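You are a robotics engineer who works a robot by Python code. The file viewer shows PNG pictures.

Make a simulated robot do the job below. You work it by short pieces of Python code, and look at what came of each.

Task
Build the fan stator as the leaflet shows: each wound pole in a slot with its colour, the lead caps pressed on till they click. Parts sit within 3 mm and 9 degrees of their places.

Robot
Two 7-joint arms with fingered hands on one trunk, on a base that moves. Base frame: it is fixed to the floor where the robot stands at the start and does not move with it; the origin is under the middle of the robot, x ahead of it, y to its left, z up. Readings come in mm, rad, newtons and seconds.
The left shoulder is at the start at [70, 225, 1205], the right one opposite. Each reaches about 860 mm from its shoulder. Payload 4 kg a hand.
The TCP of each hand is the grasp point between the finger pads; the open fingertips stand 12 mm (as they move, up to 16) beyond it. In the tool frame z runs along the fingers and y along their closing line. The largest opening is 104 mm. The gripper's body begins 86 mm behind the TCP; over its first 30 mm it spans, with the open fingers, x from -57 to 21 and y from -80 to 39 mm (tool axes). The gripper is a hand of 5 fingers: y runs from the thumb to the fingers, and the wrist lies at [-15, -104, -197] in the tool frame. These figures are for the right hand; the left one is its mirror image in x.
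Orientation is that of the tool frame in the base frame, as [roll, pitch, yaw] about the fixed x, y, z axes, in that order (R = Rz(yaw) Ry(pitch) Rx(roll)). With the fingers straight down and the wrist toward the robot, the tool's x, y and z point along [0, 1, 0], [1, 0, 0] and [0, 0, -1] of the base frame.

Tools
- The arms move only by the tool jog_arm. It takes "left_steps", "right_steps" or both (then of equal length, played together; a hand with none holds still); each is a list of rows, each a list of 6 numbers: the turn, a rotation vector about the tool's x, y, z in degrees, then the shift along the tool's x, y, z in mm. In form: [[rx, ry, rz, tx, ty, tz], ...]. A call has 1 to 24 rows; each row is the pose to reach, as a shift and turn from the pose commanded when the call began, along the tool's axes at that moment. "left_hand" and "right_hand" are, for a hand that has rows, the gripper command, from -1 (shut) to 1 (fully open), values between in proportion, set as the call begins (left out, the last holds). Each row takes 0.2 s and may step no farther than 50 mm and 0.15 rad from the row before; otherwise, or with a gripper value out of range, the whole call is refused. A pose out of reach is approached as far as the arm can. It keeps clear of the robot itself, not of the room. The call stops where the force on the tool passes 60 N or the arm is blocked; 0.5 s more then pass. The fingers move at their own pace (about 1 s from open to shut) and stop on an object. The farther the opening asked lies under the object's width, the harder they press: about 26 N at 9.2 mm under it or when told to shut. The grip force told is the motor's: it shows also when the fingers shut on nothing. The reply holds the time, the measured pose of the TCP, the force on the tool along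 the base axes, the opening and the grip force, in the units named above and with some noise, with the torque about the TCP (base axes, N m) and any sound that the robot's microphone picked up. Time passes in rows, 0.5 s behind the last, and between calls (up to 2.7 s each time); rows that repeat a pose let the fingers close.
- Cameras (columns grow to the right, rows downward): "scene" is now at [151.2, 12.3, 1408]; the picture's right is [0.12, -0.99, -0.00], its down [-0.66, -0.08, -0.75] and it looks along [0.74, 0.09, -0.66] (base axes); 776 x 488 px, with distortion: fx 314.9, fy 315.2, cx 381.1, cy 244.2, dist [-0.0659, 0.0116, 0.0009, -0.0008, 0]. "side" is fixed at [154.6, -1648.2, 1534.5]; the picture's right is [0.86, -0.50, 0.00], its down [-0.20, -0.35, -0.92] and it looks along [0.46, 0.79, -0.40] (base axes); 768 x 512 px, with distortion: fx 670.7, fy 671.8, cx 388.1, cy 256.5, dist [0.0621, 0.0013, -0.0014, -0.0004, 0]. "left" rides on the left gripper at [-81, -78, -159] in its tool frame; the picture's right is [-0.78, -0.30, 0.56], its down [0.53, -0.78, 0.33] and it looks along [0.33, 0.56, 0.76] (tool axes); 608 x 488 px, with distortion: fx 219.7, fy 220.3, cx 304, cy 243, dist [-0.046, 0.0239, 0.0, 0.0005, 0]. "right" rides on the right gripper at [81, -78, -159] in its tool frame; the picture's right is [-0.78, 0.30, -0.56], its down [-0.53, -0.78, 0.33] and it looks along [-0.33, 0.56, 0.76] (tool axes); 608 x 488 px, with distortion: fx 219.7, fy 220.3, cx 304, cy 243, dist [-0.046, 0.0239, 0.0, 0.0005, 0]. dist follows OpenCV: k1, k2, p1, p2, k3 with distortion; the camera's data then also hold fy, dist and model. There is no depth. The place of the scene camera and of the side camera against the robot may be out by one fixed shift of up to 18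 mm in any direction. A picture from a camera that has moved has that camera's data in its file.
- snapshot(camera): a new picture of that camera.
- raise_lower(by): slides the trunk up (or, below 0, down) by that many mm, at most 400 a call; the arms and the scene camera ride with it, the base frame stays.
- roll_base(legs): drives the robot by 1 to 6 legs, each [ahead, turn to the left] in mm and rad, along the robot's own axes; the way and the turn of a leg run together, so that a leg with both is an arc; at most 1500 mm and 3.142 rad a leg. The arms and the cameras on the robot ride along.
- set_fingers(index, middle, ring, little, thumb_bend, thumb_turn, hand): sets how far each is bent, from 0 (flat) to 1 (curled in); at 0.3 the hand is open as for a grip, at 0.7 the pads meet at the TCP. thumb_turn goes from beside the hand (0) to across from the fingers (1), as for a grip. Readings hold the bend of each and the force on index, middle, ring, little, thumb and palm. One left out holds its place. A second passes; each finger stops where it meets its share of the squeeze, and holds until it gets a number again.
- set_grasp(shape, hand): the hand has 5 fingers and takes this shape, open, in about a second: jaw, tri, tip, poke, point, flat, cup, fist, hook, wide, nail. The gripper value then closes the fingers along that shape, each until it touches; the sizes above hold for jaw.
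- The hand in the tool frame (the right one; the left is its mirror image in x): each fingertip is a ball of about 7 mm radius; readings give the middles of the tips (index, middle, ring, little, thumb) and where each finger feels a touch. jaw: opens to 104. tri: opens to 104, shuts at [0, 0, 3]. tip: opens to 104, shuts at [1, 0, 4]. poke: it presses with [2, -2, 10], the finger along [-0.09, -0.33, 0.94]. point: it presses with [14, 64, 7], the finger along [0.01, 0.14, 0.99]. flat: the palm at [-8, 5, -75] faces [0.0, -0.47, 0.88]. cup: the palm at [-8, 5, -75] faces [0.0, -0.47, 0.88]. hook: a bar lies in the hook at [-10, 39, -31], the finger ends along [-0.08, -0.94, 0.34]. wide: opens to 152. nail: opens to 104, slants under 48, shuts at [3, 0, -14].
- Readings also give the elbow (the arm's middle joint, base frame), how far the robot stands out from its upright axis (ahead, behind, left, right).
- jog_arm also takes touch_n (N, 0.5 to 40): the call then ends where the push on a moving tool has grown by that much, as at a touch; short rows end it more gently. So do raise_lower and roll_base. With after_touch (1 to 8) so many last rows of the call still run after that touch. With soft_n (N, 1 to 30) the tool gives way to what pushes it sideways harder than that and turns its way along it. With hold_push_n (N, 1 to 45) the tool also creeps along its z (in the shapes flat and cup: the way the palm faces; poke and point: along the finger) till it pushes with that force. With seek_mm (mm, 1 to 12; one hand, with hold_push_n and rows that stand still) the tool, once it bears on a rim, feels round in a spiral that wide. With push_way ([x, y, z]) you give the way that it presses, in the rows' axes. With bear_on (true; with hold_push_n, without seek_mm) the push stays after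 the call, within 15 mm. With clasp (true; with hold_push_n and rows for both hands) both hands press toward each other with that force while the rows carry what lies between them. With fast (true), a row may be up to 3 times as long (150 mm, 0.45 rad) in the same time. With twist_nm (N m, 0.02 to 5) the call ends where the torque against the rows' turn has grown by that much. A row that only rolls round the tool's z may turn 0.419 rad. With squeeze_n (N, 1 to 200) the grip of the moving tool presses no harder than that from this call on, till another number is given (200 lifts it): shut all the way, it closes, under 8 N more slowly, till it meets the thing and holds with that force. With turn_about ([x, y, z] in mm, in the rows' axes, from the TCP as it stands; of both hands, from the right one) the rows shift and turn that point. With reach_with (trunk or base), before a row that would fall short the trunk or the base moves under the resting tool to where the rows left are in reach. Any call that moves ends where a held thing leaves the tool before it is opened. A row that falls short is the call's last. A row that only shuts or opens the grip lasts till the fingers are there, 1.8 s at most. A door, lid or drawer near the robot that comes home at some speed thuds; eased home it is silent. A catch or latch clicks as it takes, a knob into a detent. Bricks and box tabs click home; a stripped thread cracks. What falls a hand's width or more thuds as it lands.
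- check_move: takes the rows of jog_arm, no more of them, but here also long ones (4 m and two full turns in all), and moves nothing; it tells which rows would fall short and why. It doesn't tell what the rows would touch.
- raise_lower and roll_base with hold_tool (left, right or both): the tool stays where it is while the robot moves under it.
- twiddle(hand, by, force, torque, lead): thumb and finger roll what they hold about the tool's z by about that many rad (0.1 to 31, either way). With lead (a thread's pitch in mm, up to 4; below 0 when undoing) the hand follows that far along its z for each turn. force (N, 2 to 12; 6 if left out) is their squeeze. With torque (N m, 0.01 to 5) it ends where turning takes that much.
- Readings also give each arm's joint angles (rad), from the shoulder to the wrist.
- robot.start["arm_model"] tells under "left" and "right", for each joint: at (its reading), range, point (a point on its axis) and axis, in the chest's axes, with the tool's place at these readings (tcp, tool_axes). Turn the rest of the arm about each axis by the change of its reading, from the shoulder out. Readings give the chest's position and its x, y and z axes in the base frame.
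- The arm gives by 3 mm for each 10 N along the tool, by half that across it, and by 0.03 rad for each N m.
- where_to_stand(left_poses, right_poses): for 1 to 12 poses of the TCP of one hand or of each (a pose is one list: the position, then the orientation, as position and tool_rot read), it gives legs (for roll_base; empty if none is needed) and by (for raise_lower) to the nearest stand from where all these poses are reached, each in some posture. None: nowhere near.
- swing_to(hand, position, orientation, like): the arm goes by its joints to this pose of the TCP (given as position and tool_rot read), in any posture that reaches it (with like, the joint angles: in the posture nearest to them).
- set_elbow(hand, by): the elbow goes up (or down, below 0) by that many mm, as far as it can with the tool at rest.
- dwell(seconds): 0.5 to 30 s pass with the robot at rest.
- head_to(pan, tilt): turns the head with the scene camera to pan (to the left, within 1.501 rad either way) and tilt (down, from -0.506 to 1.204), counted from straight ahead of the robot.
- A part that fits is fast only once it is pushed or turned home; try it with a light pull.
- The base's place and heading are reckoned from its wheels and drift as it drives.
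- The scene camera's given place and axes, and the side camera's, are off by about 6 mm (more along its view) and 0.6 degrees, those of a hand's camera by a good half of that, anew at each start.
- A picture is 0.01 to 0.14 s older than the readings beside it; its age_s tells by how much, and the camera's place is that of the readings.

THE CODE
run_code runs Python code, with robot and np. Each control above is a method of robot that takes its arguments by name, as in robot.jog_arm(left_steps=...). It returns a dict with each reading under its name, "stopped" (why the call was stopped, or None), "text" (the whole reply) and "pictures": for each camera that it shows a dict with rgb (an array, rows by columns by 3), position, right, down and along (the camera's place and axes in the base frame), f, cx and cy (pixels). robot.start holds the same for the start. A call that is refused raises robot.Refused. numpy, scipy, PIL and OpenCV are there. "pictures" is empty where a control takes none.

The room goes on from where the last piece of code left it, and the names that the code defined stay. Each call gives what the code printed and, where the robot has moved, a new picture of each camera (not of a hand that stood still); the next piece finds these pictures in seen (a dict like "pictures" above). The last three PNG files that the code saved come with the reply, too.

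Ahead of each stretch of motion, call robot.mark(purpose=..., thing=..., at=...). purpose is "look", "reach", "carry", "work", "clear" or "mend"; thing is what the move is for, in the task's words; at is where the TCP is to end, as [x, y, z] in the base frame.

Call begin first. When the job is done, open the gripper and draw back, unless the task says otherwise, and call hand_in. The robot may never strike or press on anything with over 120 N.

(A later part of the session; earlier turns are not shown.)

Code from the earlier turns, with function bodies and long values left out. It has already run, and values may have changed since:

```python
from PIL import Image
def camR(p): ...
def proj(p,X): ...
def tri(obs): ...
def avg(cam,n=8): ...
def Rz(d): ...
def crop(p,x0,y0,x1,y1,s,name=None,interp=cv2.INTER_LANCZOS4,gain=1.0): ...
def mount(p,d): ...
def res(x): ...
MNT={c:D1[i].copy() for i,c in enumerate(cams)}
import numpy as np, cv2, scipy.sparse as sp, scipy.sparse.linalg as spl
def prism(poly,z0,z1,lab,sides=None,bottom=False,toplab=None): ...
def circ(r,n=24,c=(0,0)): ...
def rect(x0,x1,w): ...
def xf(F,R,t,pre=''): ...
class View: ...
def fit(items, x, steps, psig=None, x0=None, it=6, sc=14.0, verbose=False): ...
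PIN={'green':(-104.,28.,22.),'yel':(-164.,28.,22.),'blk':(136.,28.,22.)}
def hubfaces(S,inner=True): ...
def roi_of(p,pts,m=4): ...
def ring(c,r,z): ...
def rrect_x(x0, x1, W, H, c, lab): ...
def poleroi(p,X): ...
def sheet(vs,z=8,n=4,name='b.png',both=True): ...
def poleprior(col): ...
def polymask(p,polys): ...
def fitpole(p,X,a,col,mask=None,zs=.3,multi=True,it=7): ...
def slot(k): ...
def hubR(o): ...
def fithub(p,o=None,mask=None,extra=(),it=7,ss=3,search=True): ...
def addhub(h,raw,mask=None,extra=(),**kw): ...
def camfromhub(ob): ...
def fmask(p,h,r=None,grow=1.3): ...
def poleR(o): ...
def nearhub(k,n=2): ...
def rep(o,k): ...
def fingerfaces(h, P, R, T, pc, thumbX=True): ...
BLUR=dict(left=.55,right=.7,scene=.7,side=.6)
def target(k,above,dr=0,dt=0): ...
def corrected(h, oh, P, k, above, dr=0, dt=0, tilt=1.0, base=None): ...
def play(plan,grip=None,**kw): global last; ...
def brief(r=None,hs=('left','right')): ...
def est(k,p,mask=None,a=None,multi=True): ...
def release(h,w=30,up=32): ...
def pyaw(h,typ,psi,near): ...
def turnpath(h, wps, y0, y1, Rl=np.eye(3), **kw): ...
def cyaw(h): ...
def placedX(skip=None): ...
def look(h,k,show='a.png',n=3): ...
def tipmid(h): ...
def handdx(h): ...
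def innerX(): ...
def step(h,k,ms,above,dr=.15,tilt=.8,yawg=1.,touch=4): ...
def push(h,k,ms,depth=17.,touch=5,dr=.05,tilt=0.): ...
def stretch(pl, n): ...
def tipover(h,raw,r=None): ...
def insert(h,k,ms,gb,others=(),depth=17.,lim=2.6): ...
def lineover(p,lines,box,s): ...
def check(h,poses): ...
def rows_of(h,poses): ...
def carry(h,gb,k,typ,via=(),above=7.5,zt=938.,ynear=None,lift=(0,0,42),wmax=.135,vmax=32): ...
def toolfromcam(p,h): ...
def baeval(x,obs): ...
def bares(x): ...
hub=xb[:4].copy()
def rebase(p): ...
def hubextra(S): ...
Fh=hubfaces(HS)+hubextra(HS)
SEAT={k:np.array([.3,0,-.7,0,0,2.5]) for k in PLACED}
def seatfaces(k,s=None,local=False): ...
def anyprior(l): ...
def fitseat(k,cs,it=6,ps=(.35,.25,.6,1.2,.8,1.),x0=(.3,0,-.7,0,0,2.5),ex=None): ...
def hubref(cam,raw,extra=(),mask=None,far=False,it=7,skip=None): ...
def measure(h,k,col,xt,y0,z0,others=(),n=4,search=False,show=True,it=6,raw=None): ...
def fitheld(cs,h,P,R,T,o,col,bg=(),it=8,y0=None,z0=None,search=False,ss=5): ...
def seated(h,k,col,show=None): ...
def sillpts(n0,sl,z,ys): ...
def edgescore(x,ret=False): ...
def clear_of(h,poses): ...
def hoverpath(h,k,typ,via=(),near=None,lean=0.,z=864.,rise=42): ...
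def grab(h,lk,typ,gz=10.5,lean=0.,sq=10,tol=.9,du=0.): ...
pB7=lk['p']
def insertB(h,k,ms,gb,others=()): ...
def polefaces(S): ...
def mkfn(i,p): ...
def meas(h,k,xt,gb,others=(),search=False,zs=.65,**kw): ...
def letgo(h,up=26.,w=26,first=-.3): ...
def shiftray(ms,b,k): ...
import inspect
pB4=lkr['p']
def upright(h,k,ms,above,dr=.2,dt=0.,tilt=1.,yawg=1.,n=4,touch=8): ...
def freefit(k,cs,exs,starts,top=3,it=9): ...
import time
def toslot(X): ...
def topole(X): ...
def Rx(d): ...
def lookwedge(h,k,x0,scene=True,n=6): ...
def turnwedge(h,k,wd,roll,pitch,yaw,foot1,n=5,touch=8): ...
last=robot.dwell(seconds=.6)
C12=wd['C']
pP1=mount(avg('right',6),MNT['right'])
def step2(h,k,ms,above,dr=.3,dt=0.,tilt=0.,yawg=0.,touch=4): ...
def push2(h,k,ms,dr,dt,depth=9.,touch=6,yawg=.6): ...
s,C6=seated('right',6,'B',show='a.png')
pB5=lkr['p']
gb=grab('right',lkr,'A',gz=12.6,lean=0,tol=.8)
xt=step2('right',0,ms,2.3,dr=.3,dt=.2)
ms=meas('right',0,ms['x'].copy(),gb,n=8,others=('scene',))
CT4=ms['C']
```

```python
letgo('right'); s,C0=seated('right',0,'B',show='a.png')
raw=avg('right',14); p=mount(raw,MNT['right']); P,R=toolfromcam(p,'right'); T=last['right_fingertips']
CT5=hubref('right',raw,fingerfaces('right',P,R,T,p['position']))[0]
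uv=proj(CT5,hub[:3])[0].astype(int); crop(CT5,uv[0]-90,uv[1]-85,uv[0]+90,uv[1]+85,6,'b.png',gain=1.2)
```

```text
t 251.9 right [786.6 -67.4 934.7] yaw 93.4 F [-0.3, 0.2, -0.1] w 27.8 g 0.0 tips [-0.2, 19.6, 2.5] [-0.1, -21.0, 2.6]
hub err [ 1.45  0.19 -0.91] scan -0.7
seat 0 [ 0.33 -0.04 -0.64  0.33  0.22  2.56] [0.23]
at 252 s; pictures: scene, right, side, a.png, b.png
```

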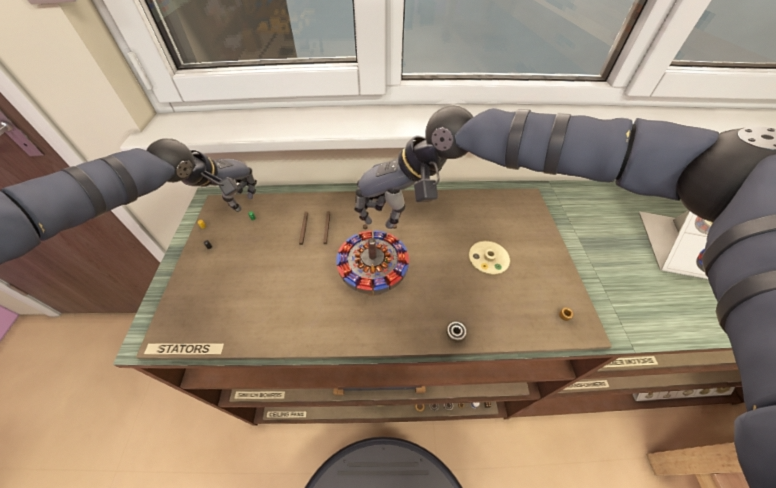

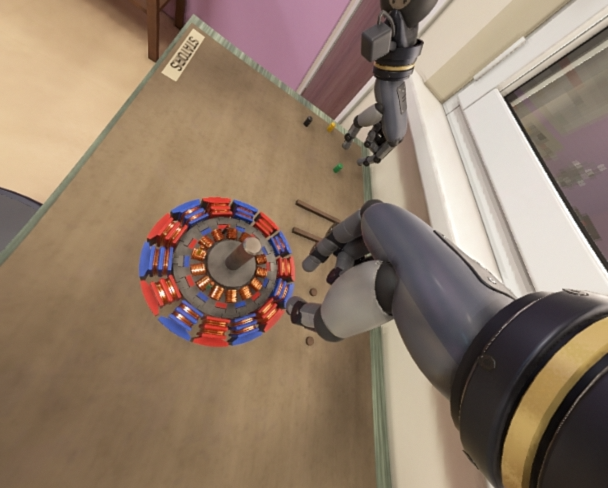

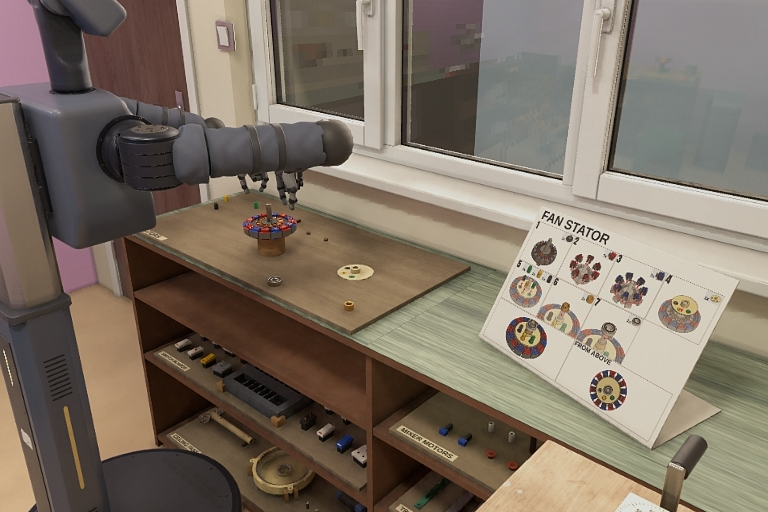

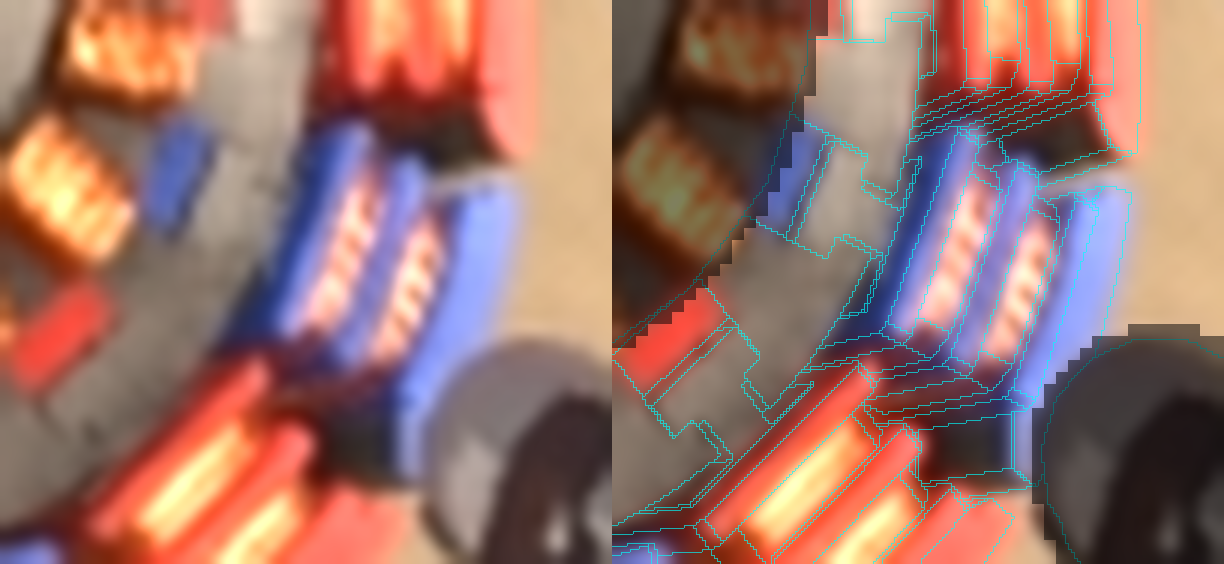

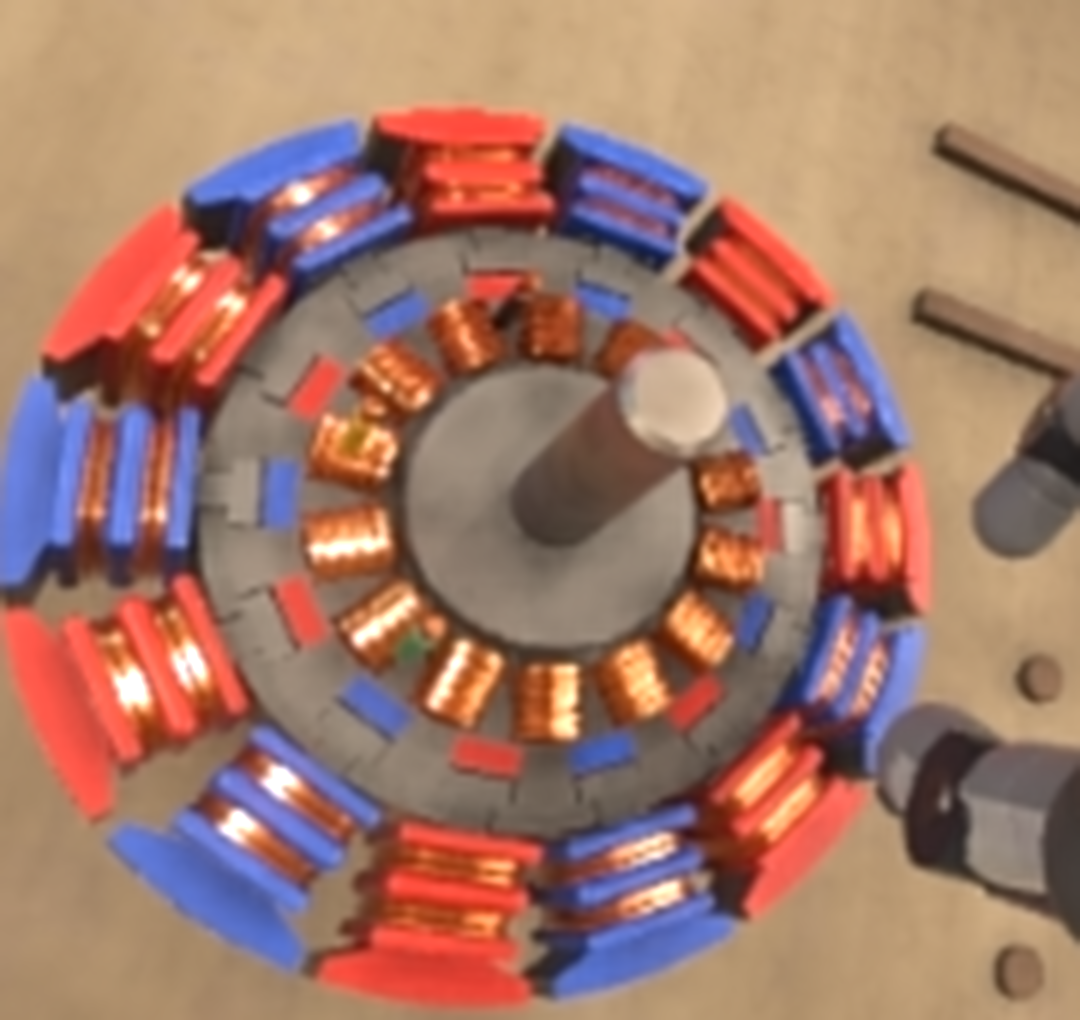

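```python
rs=avg('scene',14); CS5=hubref('scene',rs,fingerfaces('right',P,R,T,rs['position']),far=True)[0]
ex=[fingerfaces('right',P,R,T,CT5['position']),fingerfaces('right',P,R,T,CS5['position'])]
old=dict(SEAT)
for k in range(14):
    fitseat(k,[('right',CT5),('scene',CS5)],it=4,ps=(.5,.4,2,1.5,1.2,1.5),x0=(.3,0,-.5,0,0,2.5),ex=ex)
print(PIN)
```

```text
seat 0 [ 0.37 -0.02 -0.69  0.17  0.43  2.41] [0.26, 0.3]
seat 1 [ 0.36 -0.01 -0.79  0.34  0.76  2.71] [0.23, 0.34]
seat 2 [ 0.37  0.39 -0.8   0.49  0.16  2.59] [0.24, 0.31]
seat 3 [ 0.31  0.22 -0.28  0.04  0.34  2.62] [0.21, 0.29]
seat 4 [-0.03  0.17  0.48 -0.14 -0.68  2.52] [0.16, 0.25]
seat 5 [ 0.08  0.12  0.44 -0.39 -0.65  2.88] [0.22, 0.24]
seat 6 [ 0.38 -0.07  0.49 -0.28 -1.47  2.4 ] [0.29, 0.23]
seat 7 [ 0.63 -0.34 -0.04 -0.41  0.23  1.13] [0.36, 0.23]
seat 8 [ 0.6  -0.27  0.09 -0.34 -0.94  1.8 ] [0.28, 0.18]
seat 9 [ 0.5   0.02  0.53 -0.08 -0.51  2.32] [0.36, 0.19]
seat 10 [ 0.4  -0.2   0.95 -0.    0.84  2.71] [0.35, 0.19]
seat 11 [ 0.35 -0.41  0.28 -0.34  0.47  2.05] [0.23, 0.21]
seat 12 [ 0.24  0.19 -0.48 -0.11 -0.24  2.49] [0.27, 0.23]
seat 13 [ 0.41  0.36 -1.14 -0.17 -0.18  2.81] [0.32, 0.29]
{'green': (-104.0, 28.0, 22.0), 'yel': (-164.0, 28.0, 22.0), 'blk': (136.0, 28.0, 22.0)}
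at 252 s; pictures: none, as the robot has not moved
```

```python
views=[('CT4',CT4),('CT5',CT5),('C12',C12),('C6',C6),('CS5',CS5)]
for nm in ['Cl','Crr','CR','C']:
    q=globals().get(nm)
    if isinstance(q,dict) and 'rgb' in q: views.append((nm,q))
for nm,q in views: print(nm,(q['position']-hub[:3]).round(0))
rowsI=[]
for col,ang in (('green',-99),('yellow',-159),('black',141)):
    X=hub[:3]+Rz(ang)@np.array([28,0,12.]); r_=[]
    for nm,q in views:
        uv=proj(q,X)[0].round().astype(int); r_.append(crop(q,uv[0]-13,uv[1]-13,uv[0]+13,uv[1]+13,8,gain=1.3) if 13<uv[0]<q['rgb'].shape[1]-13 and 13<uv[1]<q['rgb'].shape[0]-13 else np.zeros((208,208,3),np.uint8))
    rowsI.append(np.hstack(r_))
Image.fromarray(np.vstack(rowsI)).save('a.png')
```

```text
CT4 [-22. -78. 174.]
CT5 [-21. -78. 200.]
C12 [  43. -168.  164.]
C6 [-193.   -5.  173.]
CS5 [-329. -123.  493.]
Cl [-40. -71. 195.]
Crr [-54. -59. 191.]
CR [-127.  141.  172.]
C [-126. -158.  161.]
at 252 s; pictures: a.png
```

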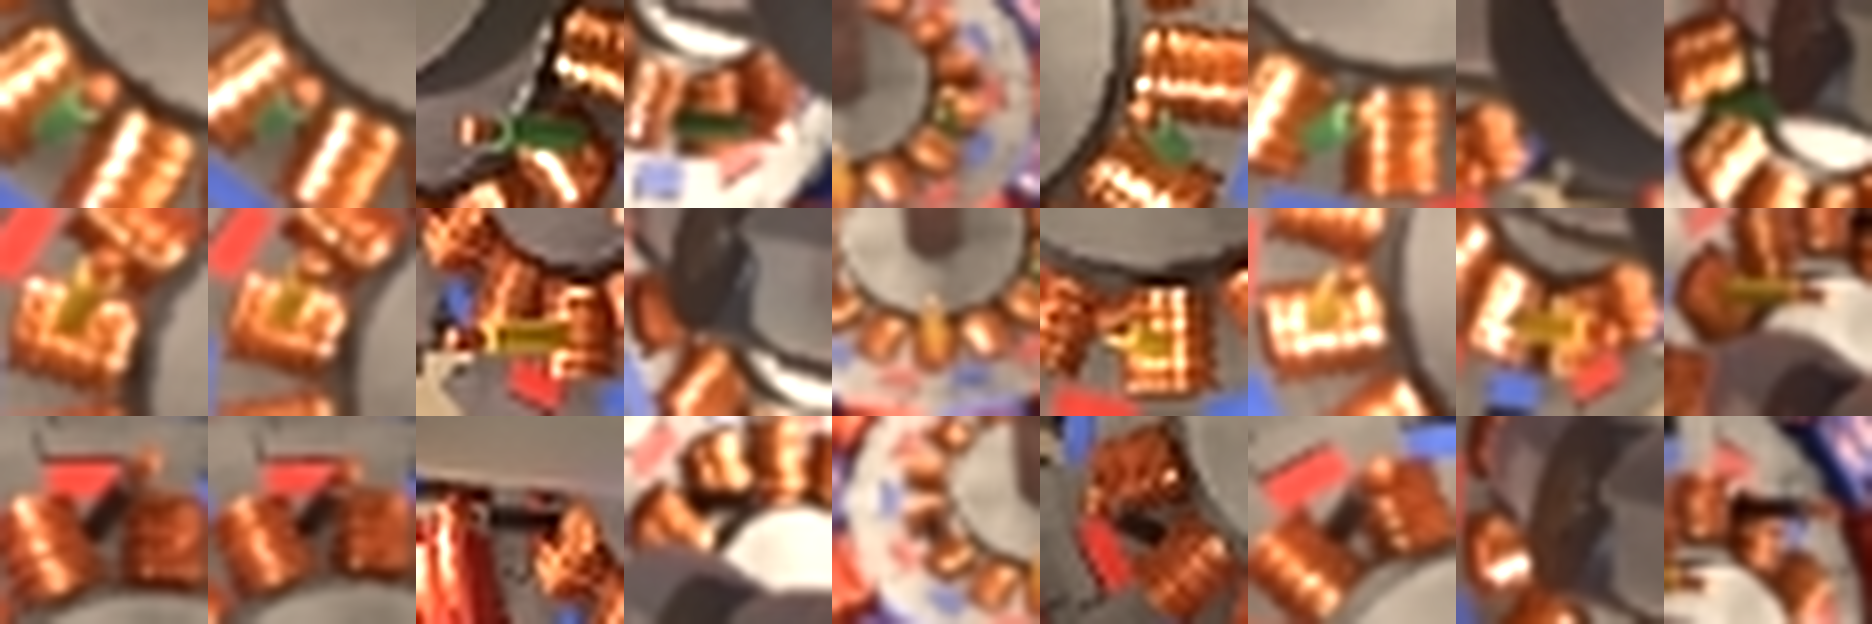

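```python
VW=dict(views)
def tile(q,X,half=11,s=16,marks=(),gain=1.3):
    uv=proj(q,X)[0].round().astype(int); x0,y0=uv[0]-half,uv[1]-half
    im=crop(q,x0,y0,x0+2*half,y0+2*half,s,gain=gain,interp=cv2.INTER_CUBIC).copy()
    for M,colr in marks:
        pts=((proj(q,M)-[x0,y0]+.5)*s-.5)
        if len(pts)==1: cv2.drawMarker(im,tuple(pts[0].round().astype(int).tolist()),colr,cv2.MARKER_CROSS,9,1)
        else: cv2.polylines(im,[(pts*16).round().astype(np.int32)],True,colr,1,cv2.LINE_AA,4)
    return im,(x0,y0)
def ring3(c,r,z,n=24): return np.c_[circ(r,n)+np.array(c[:2]),np.full(n,z)]
PINS={'green':hub[:2]+Rz(-99)[:2,0]*28,'yellow':hub[:2]+Rz(-159)[:2,0]*28,'black':hub[:2]+Rz(141)[:2,0]*28}
def pinsheet(names,zt=22,zs=15,rs_=2.,rt=1.4,draw=True,fn='a.png'):
    rowsI=[]; org={}
    for col,c in PINS.items():
        r_=[]
        for nm in names[col]:
            mk=[(ring3(c,rt,hub[2]+zt),(0,255,255)),(ring3(c,rs_,hub[2]+zs),(0,255,255)),(ring3(c,rs_,hub[2]+3),(0,255,255))] if draw else []
            im,o_=tile(VW[nm],np.r_[c,hub[2]+13],marks=mk); r_.append(im); org[col,nm]=o_
        rowsI.append(np.hstack(r_))
    Image.fromarray(np.vstack(rowsI)).save(fn); return org
names={'green':['CT4','CT5','C12','Cl','Crr'],'yellow':['CT4','C12','C','Cl','CS5'],'black':['CT4','CT5','C','Cl','Crr']}
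org=pinsheet(names); pinsheet(names,draw=False,fn='b.png')
```

```text
at 252 s; pictures: a.png, b.png
```

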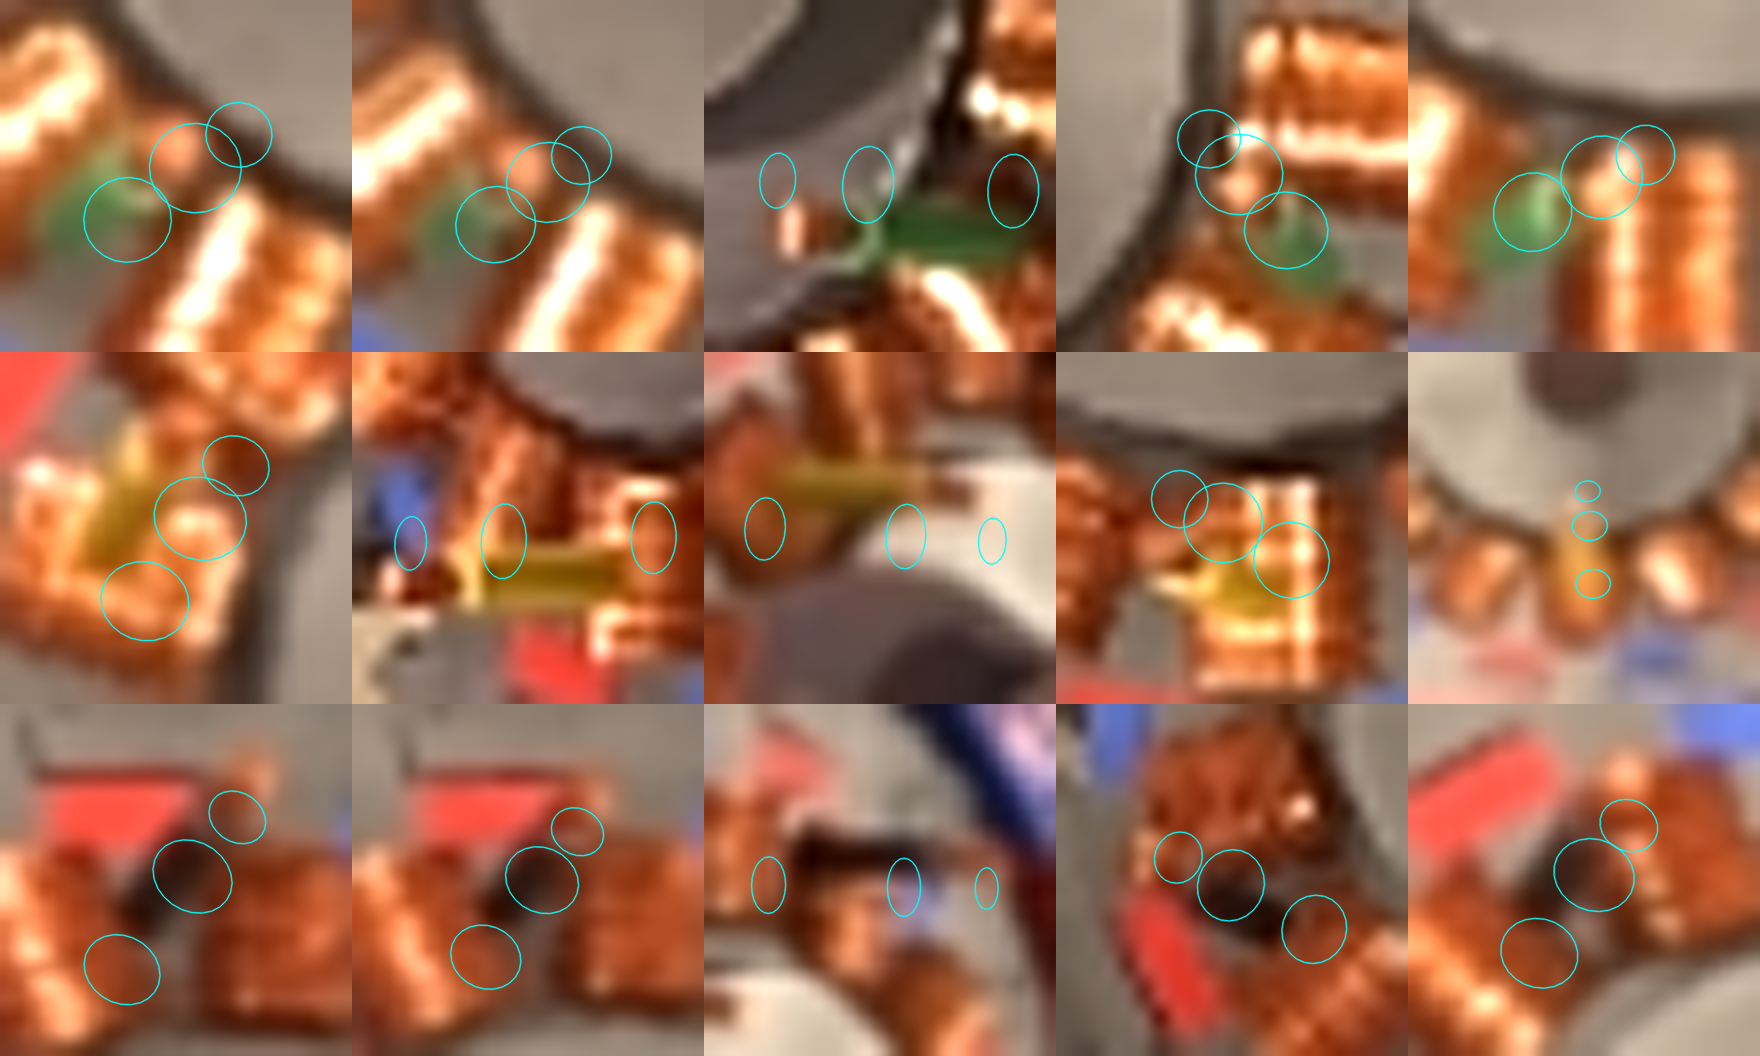

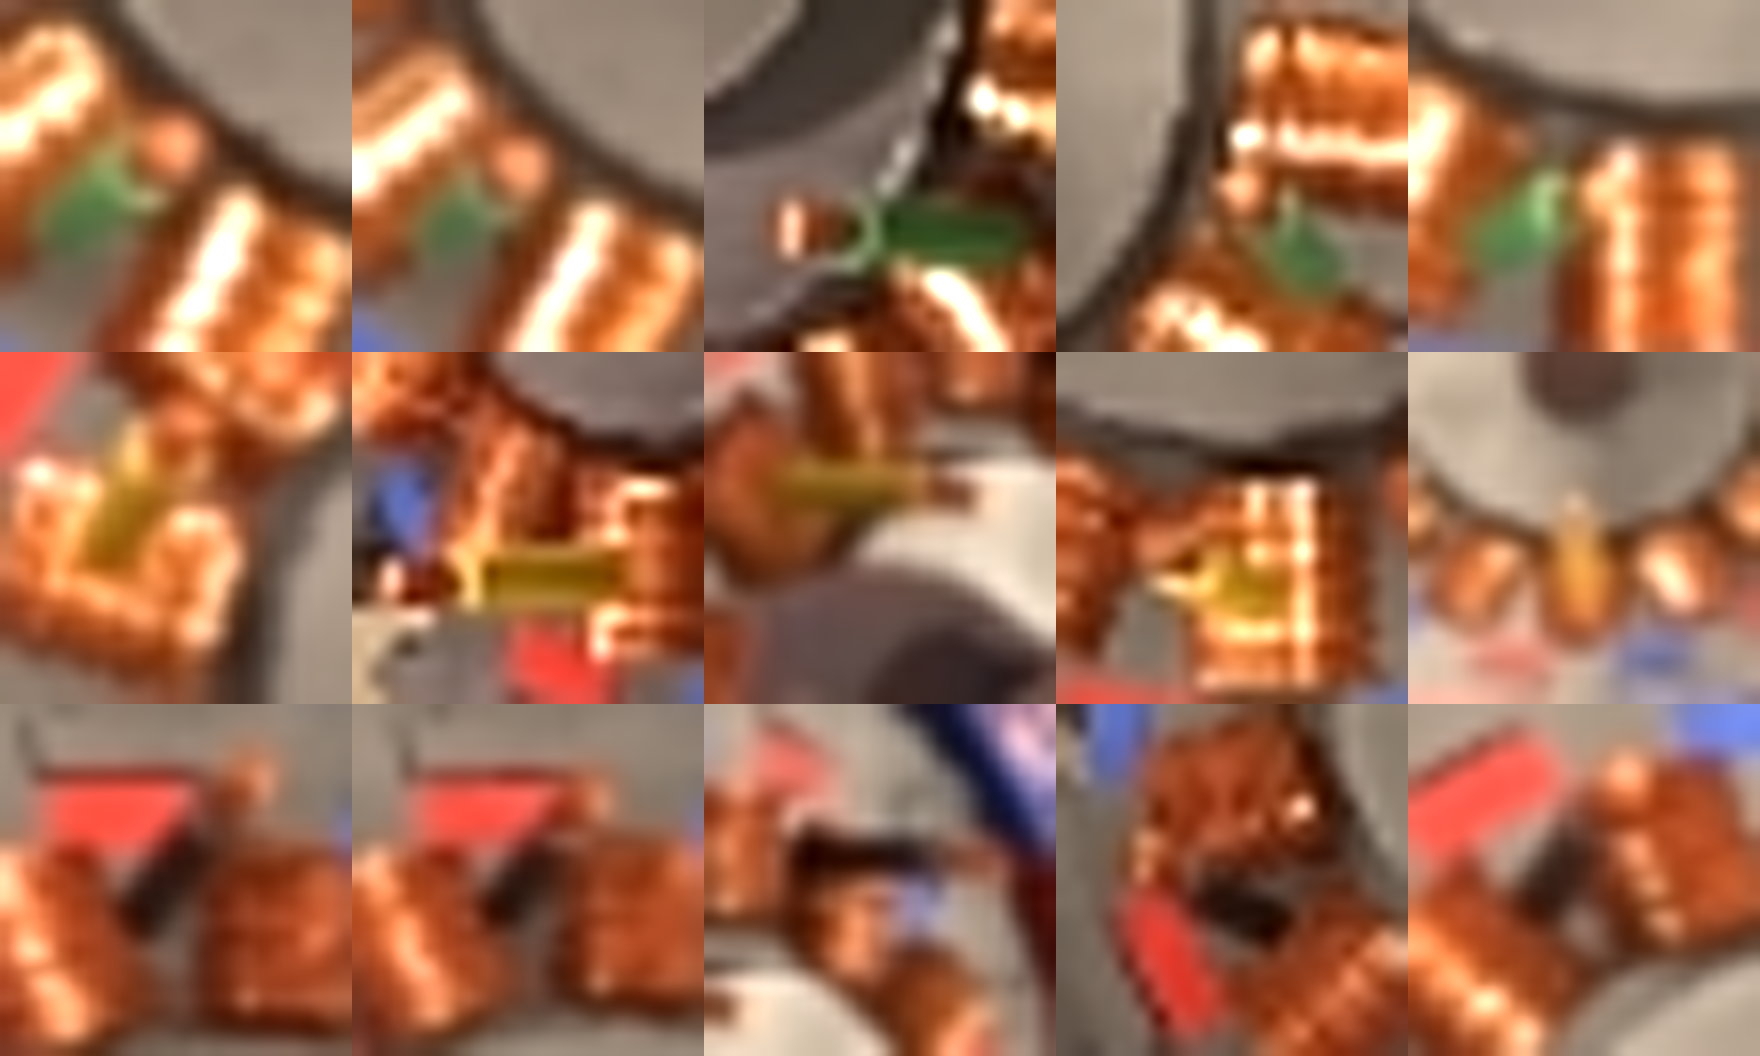

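```python
picks={'green':[(175,148),(171,165),(88,229),(184,189),(197,190)],'yellow':[(188,73),(40,228),(264,140),(102,188),(167,146)],'black':[(252,71),(240,94),(286,153),(89,154),(219,74)]}
TIP={}
for col in picks:
    obs=[(VW[nm],np.array(org[col,nm])+(np.array(q)+.5)/16-.5) for nm,q in zip(names[col],picks[col])]
    X,res=tri(obs); d=X-hub[:3]; TIP[col]=X; print(col,X.round(2),'r %.2f ang %.2f z %.2f'%(np.hypot(*d[:2]),np.degrees(np.arctan2(d[1],d[0])),d[2]),res)
ims=[]
for nm,q in [('pB7',pB7),('pB4',pB4),('pP1',pP1),('pB5',pB5)]:
    print(nm,q['position'].round(0),proj(q,[858,-301,815]).round(0)); ims.append(np.clip(q['rgb'],0,255).astype(np.uint8))
Image.fromarray(np.vstack([np.hstack(ims[:2]),np.hstack(ims[2:])])).save('a.png')
uv=proj(CS5,[858,-301,815])[0].astype(int); a_=crop(CS5,uv[0]-28,uv[1]-24,uv[0]+28,uv[1]+24,14)
sd=mount(avg('side',12),MNT['side']); uv=proj(sd,[858,-301,815])[0].astype(int); b_=crop(sd,uv[0]-28,uv[1]-24,uv[0]+28,uv[1]+24,14)
Image.fromarray(np.hstack([a_,b_])).save('b.png')
```

```text
green [ 722.22 -101.63  915.16] r 30.18 ang -102.05 z 21.85 [array([ 0., -0.]), array([0.1, 0.1]), array([-0.1, -0. ]), array([ 0. , -0.1]), array([-0.3,  0. ])]
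yellow [699.99 -81.49 914.98] r 30.03 ang -161.83 z 21.67 [array([0.4, 0. ]), array([ 0.2, -0. ]), array([0.9, 0.6]), array([-0.2,  0.2]), array([0. , 0.6])]
black [706.31 -51.54 914.08] r 30.28 ang 137.20 z 20.77 [array([-0. ,  0.4]), array([ 0. , -0.1]), array([0. , 0.2]), array([-0.5, -0. ]), array([-0.4,  0.1])]
pB7 [ 686. -283.  992.] [[228. 143.]]
pB4 [ 870. -260.  993.] [[ 38. 397.]]
pP1 [ 868. -261.  968.] [[ 45. 406.]]
pB5 [ 921. -340. 1019.] [[-53. 385.]]
at 252 s; pictures: a.png, b.png
```

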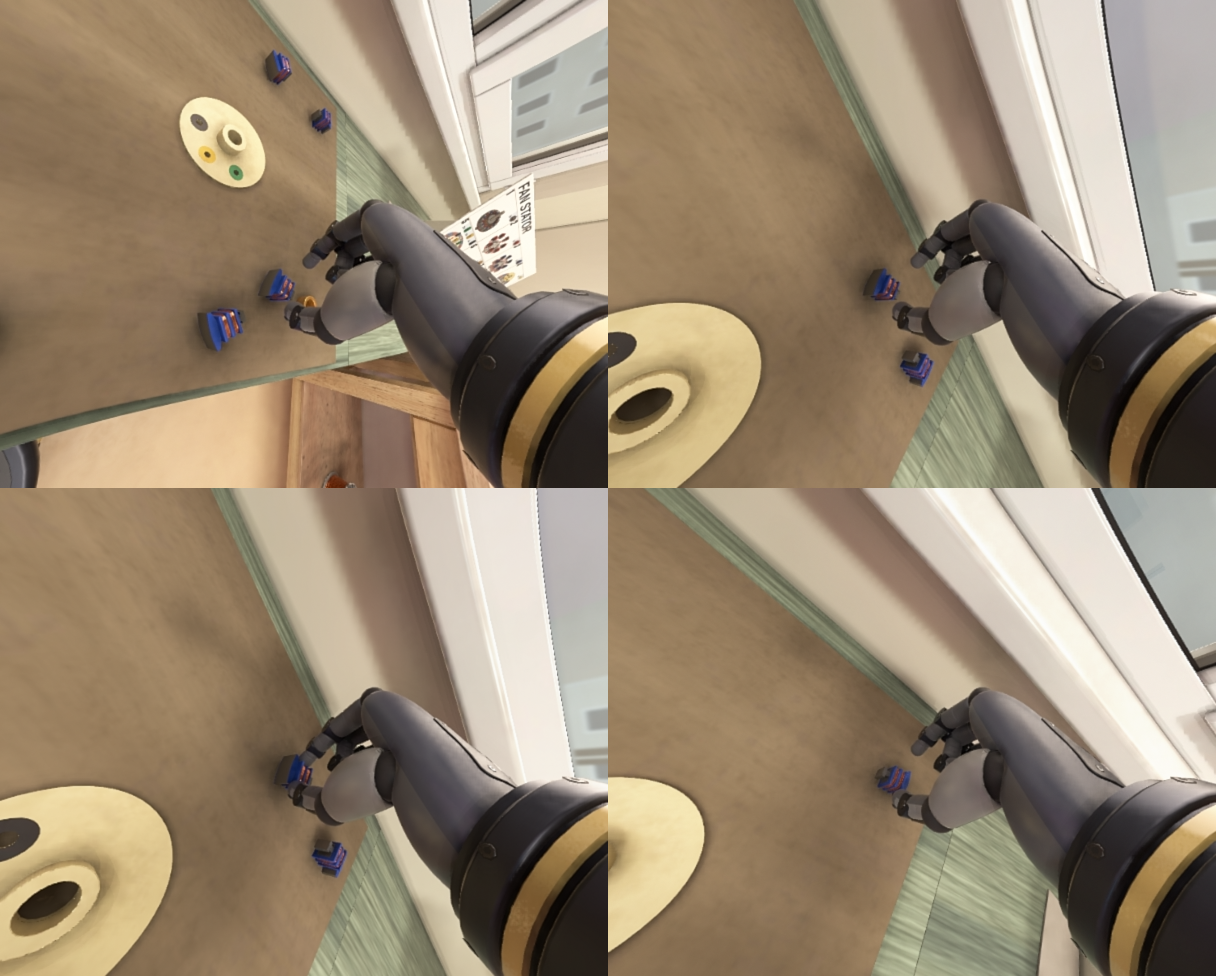

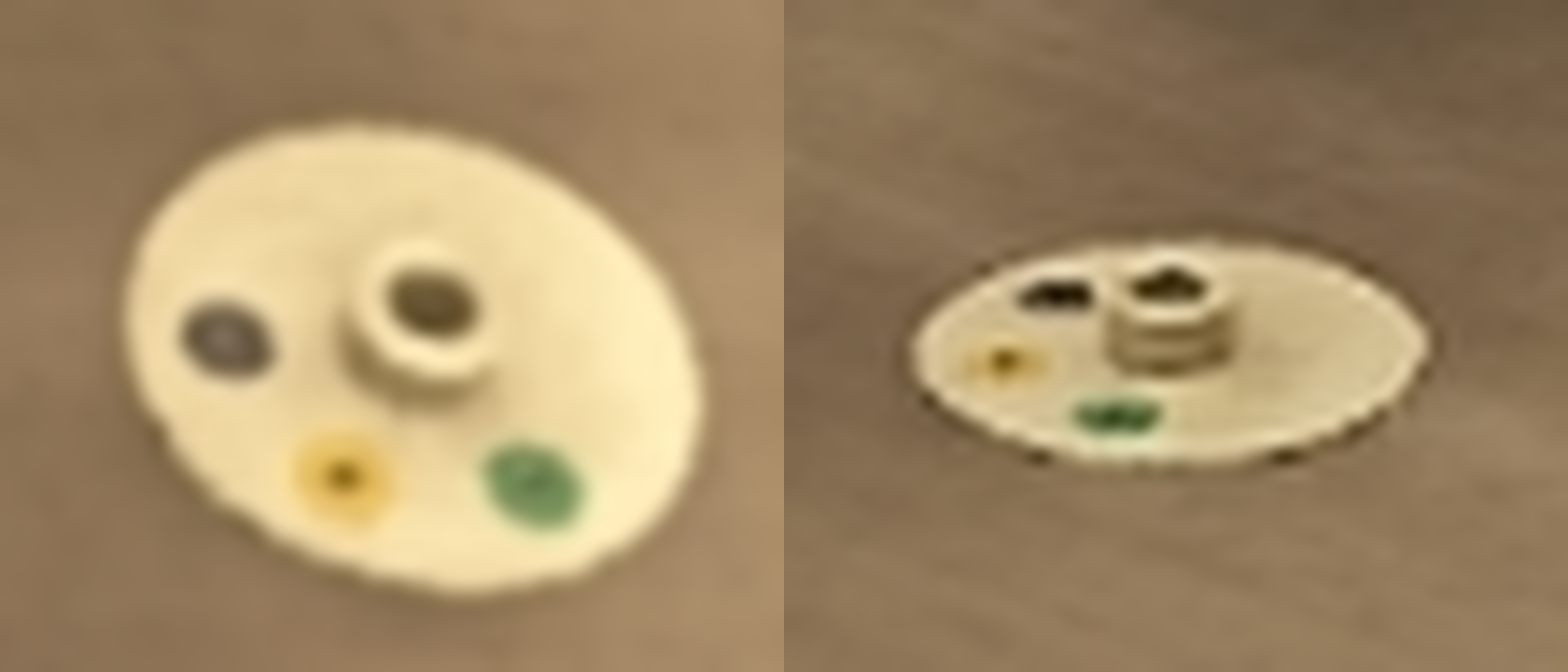

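```python
print([m for m in dir(View) if not m.startswith('__')])
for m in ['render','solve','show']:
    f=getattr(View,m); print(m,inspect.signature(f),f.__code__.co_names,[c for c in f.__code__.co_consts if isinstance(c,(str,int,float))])
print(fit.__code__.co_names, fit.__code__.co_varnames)
F=prism(circ(5,4),0,3,'a'); print([(f[0].shape,np.round(f[1],2),f[2]) for f in F])
F=prism(circ(5,4),0,3,'a','s',toplab='t'); print([(f[0].shape,np.round(f[1],2),f[2]) for f in F])
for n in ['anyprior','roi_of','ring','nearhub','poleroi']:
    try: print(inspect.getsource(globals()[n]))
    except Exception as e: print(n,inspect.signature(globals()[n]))
print(len(Fh),set(f[2] for f in Fh).__len__(),[f[2] for f in Fh][:30]); print(BLUR)
crop(pP1,0,290,190,488,5,'a.png'); crop(pB7,172,88,276,196,9,'b.png')
```

```text
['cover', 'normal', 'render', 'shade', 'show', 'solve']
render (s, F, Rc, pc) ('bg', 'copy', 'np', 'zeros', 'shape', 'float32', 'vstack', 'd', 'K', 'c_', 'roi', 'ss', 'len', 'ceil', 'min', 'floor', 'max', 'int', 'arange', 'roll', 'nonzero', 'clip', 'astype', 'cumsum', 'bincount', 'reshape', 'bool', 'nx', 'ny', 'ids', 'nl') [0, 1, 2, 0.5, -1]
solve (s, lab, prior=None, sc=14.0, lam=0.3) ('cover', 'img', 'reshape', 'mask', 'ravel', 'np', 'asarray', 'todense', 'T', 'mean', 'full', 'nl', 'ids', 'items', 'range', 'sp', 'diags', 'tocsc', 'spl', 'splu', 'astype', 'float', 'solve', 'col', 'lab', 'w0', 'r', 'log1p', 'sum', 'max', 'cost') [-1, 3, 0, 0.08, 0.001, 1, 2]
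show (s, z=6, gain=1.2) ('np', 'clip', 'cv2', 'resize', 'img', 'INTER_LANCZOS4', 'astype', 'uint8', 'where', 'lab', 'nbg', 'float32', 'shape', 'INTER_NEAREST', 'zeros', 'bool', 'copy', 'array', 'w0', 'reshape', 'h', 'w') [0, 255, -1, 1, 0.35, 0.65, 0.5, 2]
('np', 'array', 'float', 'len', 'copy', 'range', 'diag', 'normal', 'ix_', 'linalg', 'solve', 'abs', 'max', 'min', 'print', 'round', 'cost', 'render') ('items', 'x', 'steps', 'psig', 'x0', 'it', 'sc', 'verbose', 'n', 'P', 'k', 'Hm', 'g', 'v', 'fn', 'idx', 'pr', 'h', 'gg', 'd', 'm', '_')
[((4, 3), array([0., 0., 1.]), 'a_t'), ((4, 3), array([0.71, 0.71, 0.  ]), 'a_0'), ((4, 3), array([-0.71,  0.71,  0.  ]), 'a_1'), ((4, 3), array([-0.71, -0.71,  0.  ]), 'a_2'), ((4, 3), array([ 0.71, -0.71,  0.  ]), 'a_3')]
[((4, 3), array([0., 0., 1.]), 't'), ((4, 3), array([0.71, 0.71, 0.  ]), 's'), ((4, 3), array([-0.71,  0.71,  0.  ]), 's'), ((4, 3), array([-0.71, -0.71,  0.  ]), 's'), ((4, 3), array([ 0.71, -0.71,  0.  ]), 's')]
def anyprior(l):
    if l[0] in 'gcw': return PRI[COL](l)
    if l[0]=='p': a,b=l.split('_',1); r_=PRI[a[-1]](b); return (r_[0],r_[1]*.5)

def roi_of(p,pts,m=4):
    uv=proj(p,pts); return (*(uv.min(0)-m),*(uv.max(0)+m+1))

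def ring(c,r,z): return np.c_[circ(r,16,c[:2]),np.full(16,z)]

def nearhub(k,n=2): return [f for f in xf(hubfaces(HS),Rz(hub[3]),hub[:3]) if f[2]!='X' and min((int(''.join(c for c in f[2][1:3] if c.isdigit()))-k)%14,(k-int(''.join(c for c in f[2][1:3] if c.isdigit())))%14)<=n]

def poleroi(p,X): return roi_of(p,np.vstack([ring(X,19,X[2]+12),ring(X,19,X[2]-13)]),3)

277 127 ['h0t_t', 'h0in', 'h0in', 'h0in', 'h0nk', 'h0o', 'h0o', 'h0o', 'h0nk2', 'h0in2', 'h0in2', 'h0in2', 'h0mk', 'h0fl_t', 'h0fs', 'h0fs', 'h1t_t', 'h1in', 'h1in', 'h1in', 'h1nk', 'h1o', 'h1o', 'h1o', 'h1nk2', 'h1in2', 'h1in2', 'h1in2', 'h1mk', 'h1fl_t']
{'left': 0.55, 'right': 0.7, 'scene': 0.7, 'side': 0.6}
at 252 s; pictures: a.png, b.png
```

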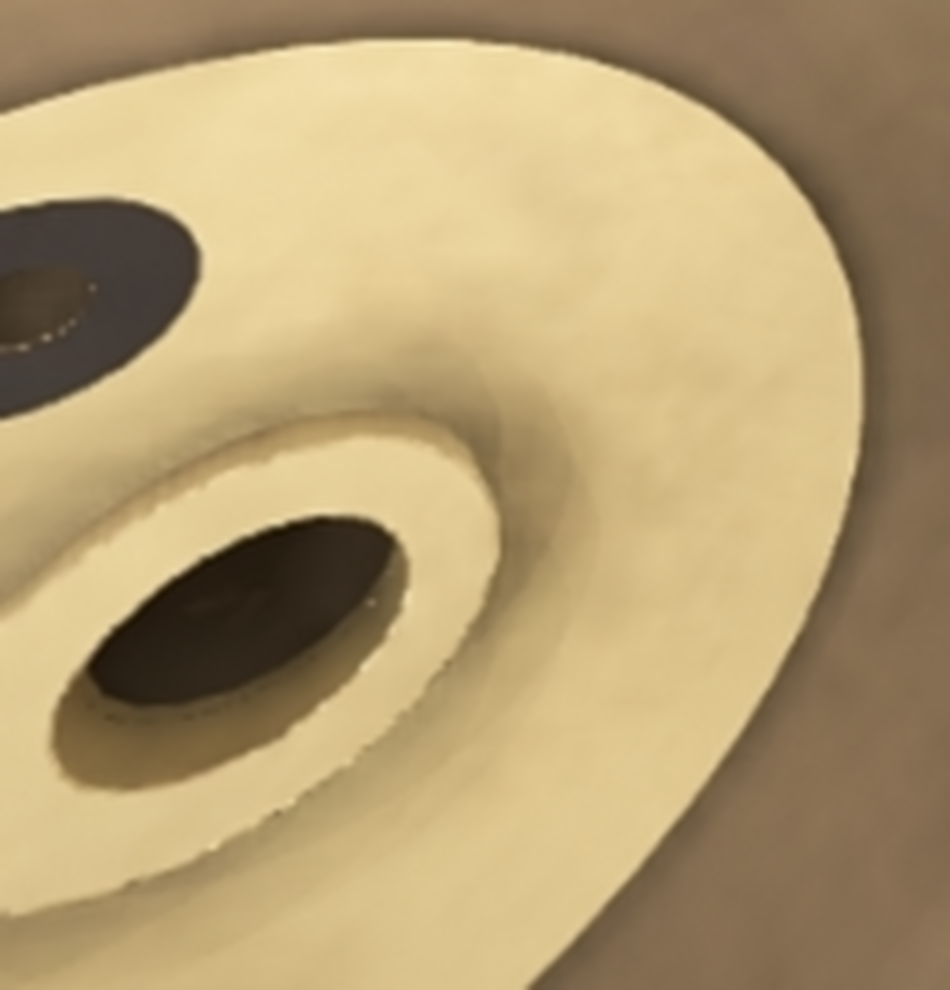

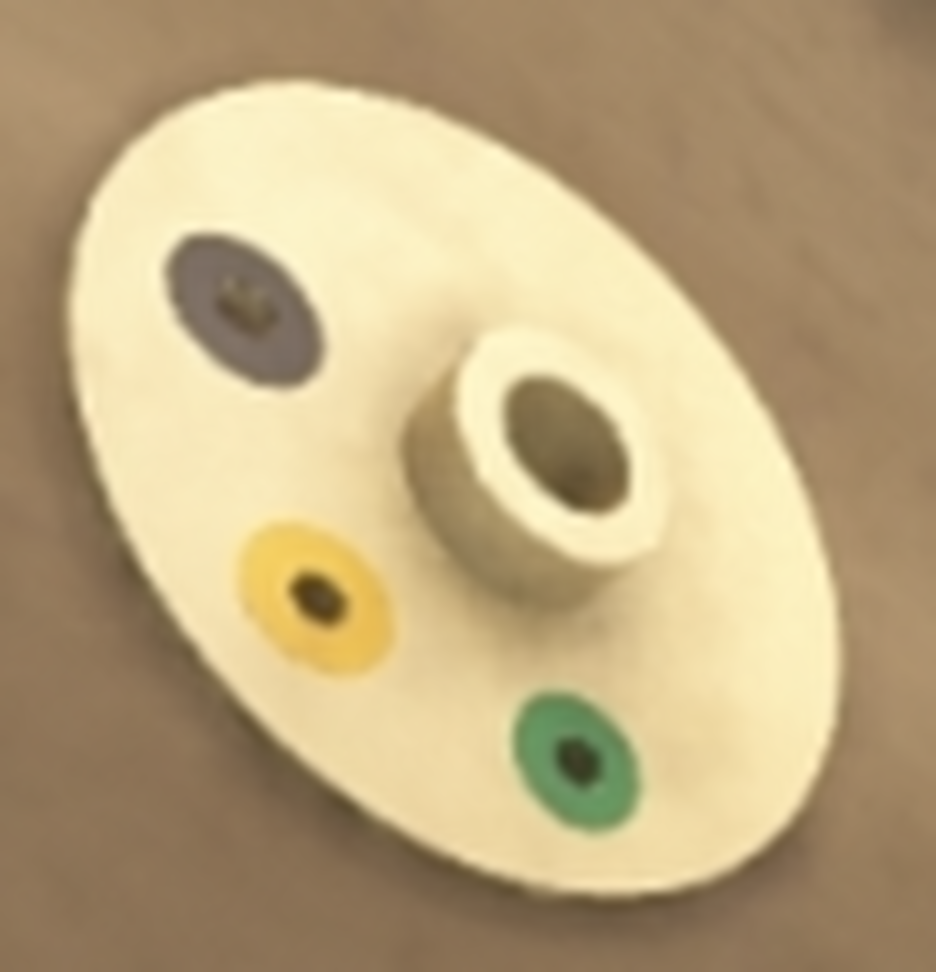

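```python
UP=np.array([0,0,1.])
def annulus(r0,r1,z,lab,n=32,m=1,c=(0,0)):
    a=np.arange(n+1)*2*np.pi/n; e=np.c_[np.cos(a),np.sin(a)]; c=np.array(c); F=[]; per=n//m
    for j in range(m):
        idx=np.arange(j*per,(j+1)*per+1)
        if m==1:
            for half in (np.arange(0,n//2+1),np.arange(n//2,n+1)): F.append((np.c_[np.vstack([e[half]*r1,e[half[::-1]]*r0])+c,np.full(2*len(half),z)],UP,lab))
        else: F.append((np.c_[np.vstack([e[idx]*r1,e[idx[::-1]]*r0])+c,np.full(2*len(idx),z)],UP,lab if lab=='X' else lab+str(j)))
    return F
def wall(r,z0,z1,lab,n=24,m=8,inward=False,c=(0,0),r1=None):
    a=np.arange(n+1)*2*np.pi/n; e=np.c_[np.cos(a),np.sin(a)]; c=np.array(c); F=[]; r1=r if r1 is None else r1
    for i in range(n):
        q=np.array([[*(e[i]*r+c),z0],[*(e[i+1]*r+c),z0],[*(e[i+1]*r1+c),z1],[*(e[i]*r1+c),z1]]); nr=np.cross(q[1]-q[0],q[3]-q[0]); nr/=np.linalg.norm(nr)
        F.append((q,-nr if inward else nr,lab if lab=='X' else lab+str(i*m//n)))
    return F
def disc(r,z,lab,n=20,c=(0,0)): return [(np.c_[circ(r,n)+np.array(c),np.full(n,z)],UP,lab)]
def platefaces(S,holes='h'):
    R_,t,rc,rb,hc,rr,rh,rp=S
    F=annulus(rc,rc+5,t,'Ti',48,12)+annulus(rc+5,R_,t,'To',48,12)+wall(R_,0,t,'Ts',48,6)+wall(rc,t,hc,'Tc',24,12)+annulus(rb,rc,hc,'Tt',24)+wall(rb,0,hc,'Tb',24,6,inward=True)+disc(rb,.05,'Tf')
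    for i,nm in enumerate('GYK'):
        c=rp*np.array([np.cos(np.radians(60-60*i)),np.sin(np.radians(60-60*i))]); F+=disc(rr,t+.15,'Tr'+nm,c=c)+disc(rh,t+.3,('Th'+nm) if holes=='h' else 'X',12,c=c)
    return F
noprior=lambda l:None
S0=np.array([41,2,12,7.6,13,7.3,2.5,30.1]); o0=np.array([858,-301,812.3,164.])
vs=[('right',pB7),('right',pP1),('right',pB4),('scene',CS5),('side',sd)]; items=[]
for j,(nm,q) in enumerate(vs):
    roi=np.array(roi_of(q,np.vstack([ring(o0,46,812),ring(o0,14,828)]),2)); roi=np.clip(roi,1,[q['rgb'].shape[1]-1,q['rgb'].shape[0]-1]*2)
    v=View(q,tuple(roi),ss=2 if j in(1,2) else 4,cell=14 if j in (1,2) else 7,blur=BLUR[nm])
    fn=lambda x,q=q,j=j:(xf(platefaces(x[4:12]),Rz(x[3]),x[:3]+x[12+3*j:15+3*j]),camR(q),q['position'])
    items.append((v,fn,list(range(12))+[12+3*j,13+3*j,14+3*j],noprior))
x=np.r_[o0,S0,np.zeros(15)]; t0=time.time()
x,Hm=fit(items,x,[.3,.3,.3,.6]+[.2]*8+[.3]*15,[10,10,1,20]+[5,2,3,3,4,3,2,.15]+[1,1,1]*3+[1.5,1.5,1.5,3,3,3],it=9,sc=18); print(time.time()-t0)
print(x[:4].round(2),x[4:12].round(2),x[12:].reshape(-1,3).round(1),[round(i[0].cost,3) for i in items]); print(np.sqrt(np.diag(np.linalg.inv(Hm)))[:12].round(2))
Image.fromarray(np.hstack(items[0][0].show(8,1.))).save('a.png'); Image.fromarray(np.hstack(items[1][0].show(4,1.))).save('b.png'); xP=x.copy()
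```

```text
37.314844846725464
[ 857.98 -302.32  813.71  163.54] [45.08  1.31 13.12  7.59 12.79  7.9   2.72 29.94] [[-0.2  0.7  0.6]
 [ 1.3 -0.5  0.1]
 [-0.2 -0.4  0.3]
 [-0.6 -0.1  0.2]
 [-4.8  1.9  2.6]] [0.099, 0.182, 0.165, 0.099, 0.273]
[0.53 0.53 0.48 0.05 0.02 0.06 0.01 0.01 0.06 0.02 0.1  0.02]
at 252 s; pictures: a.png, b.png
```

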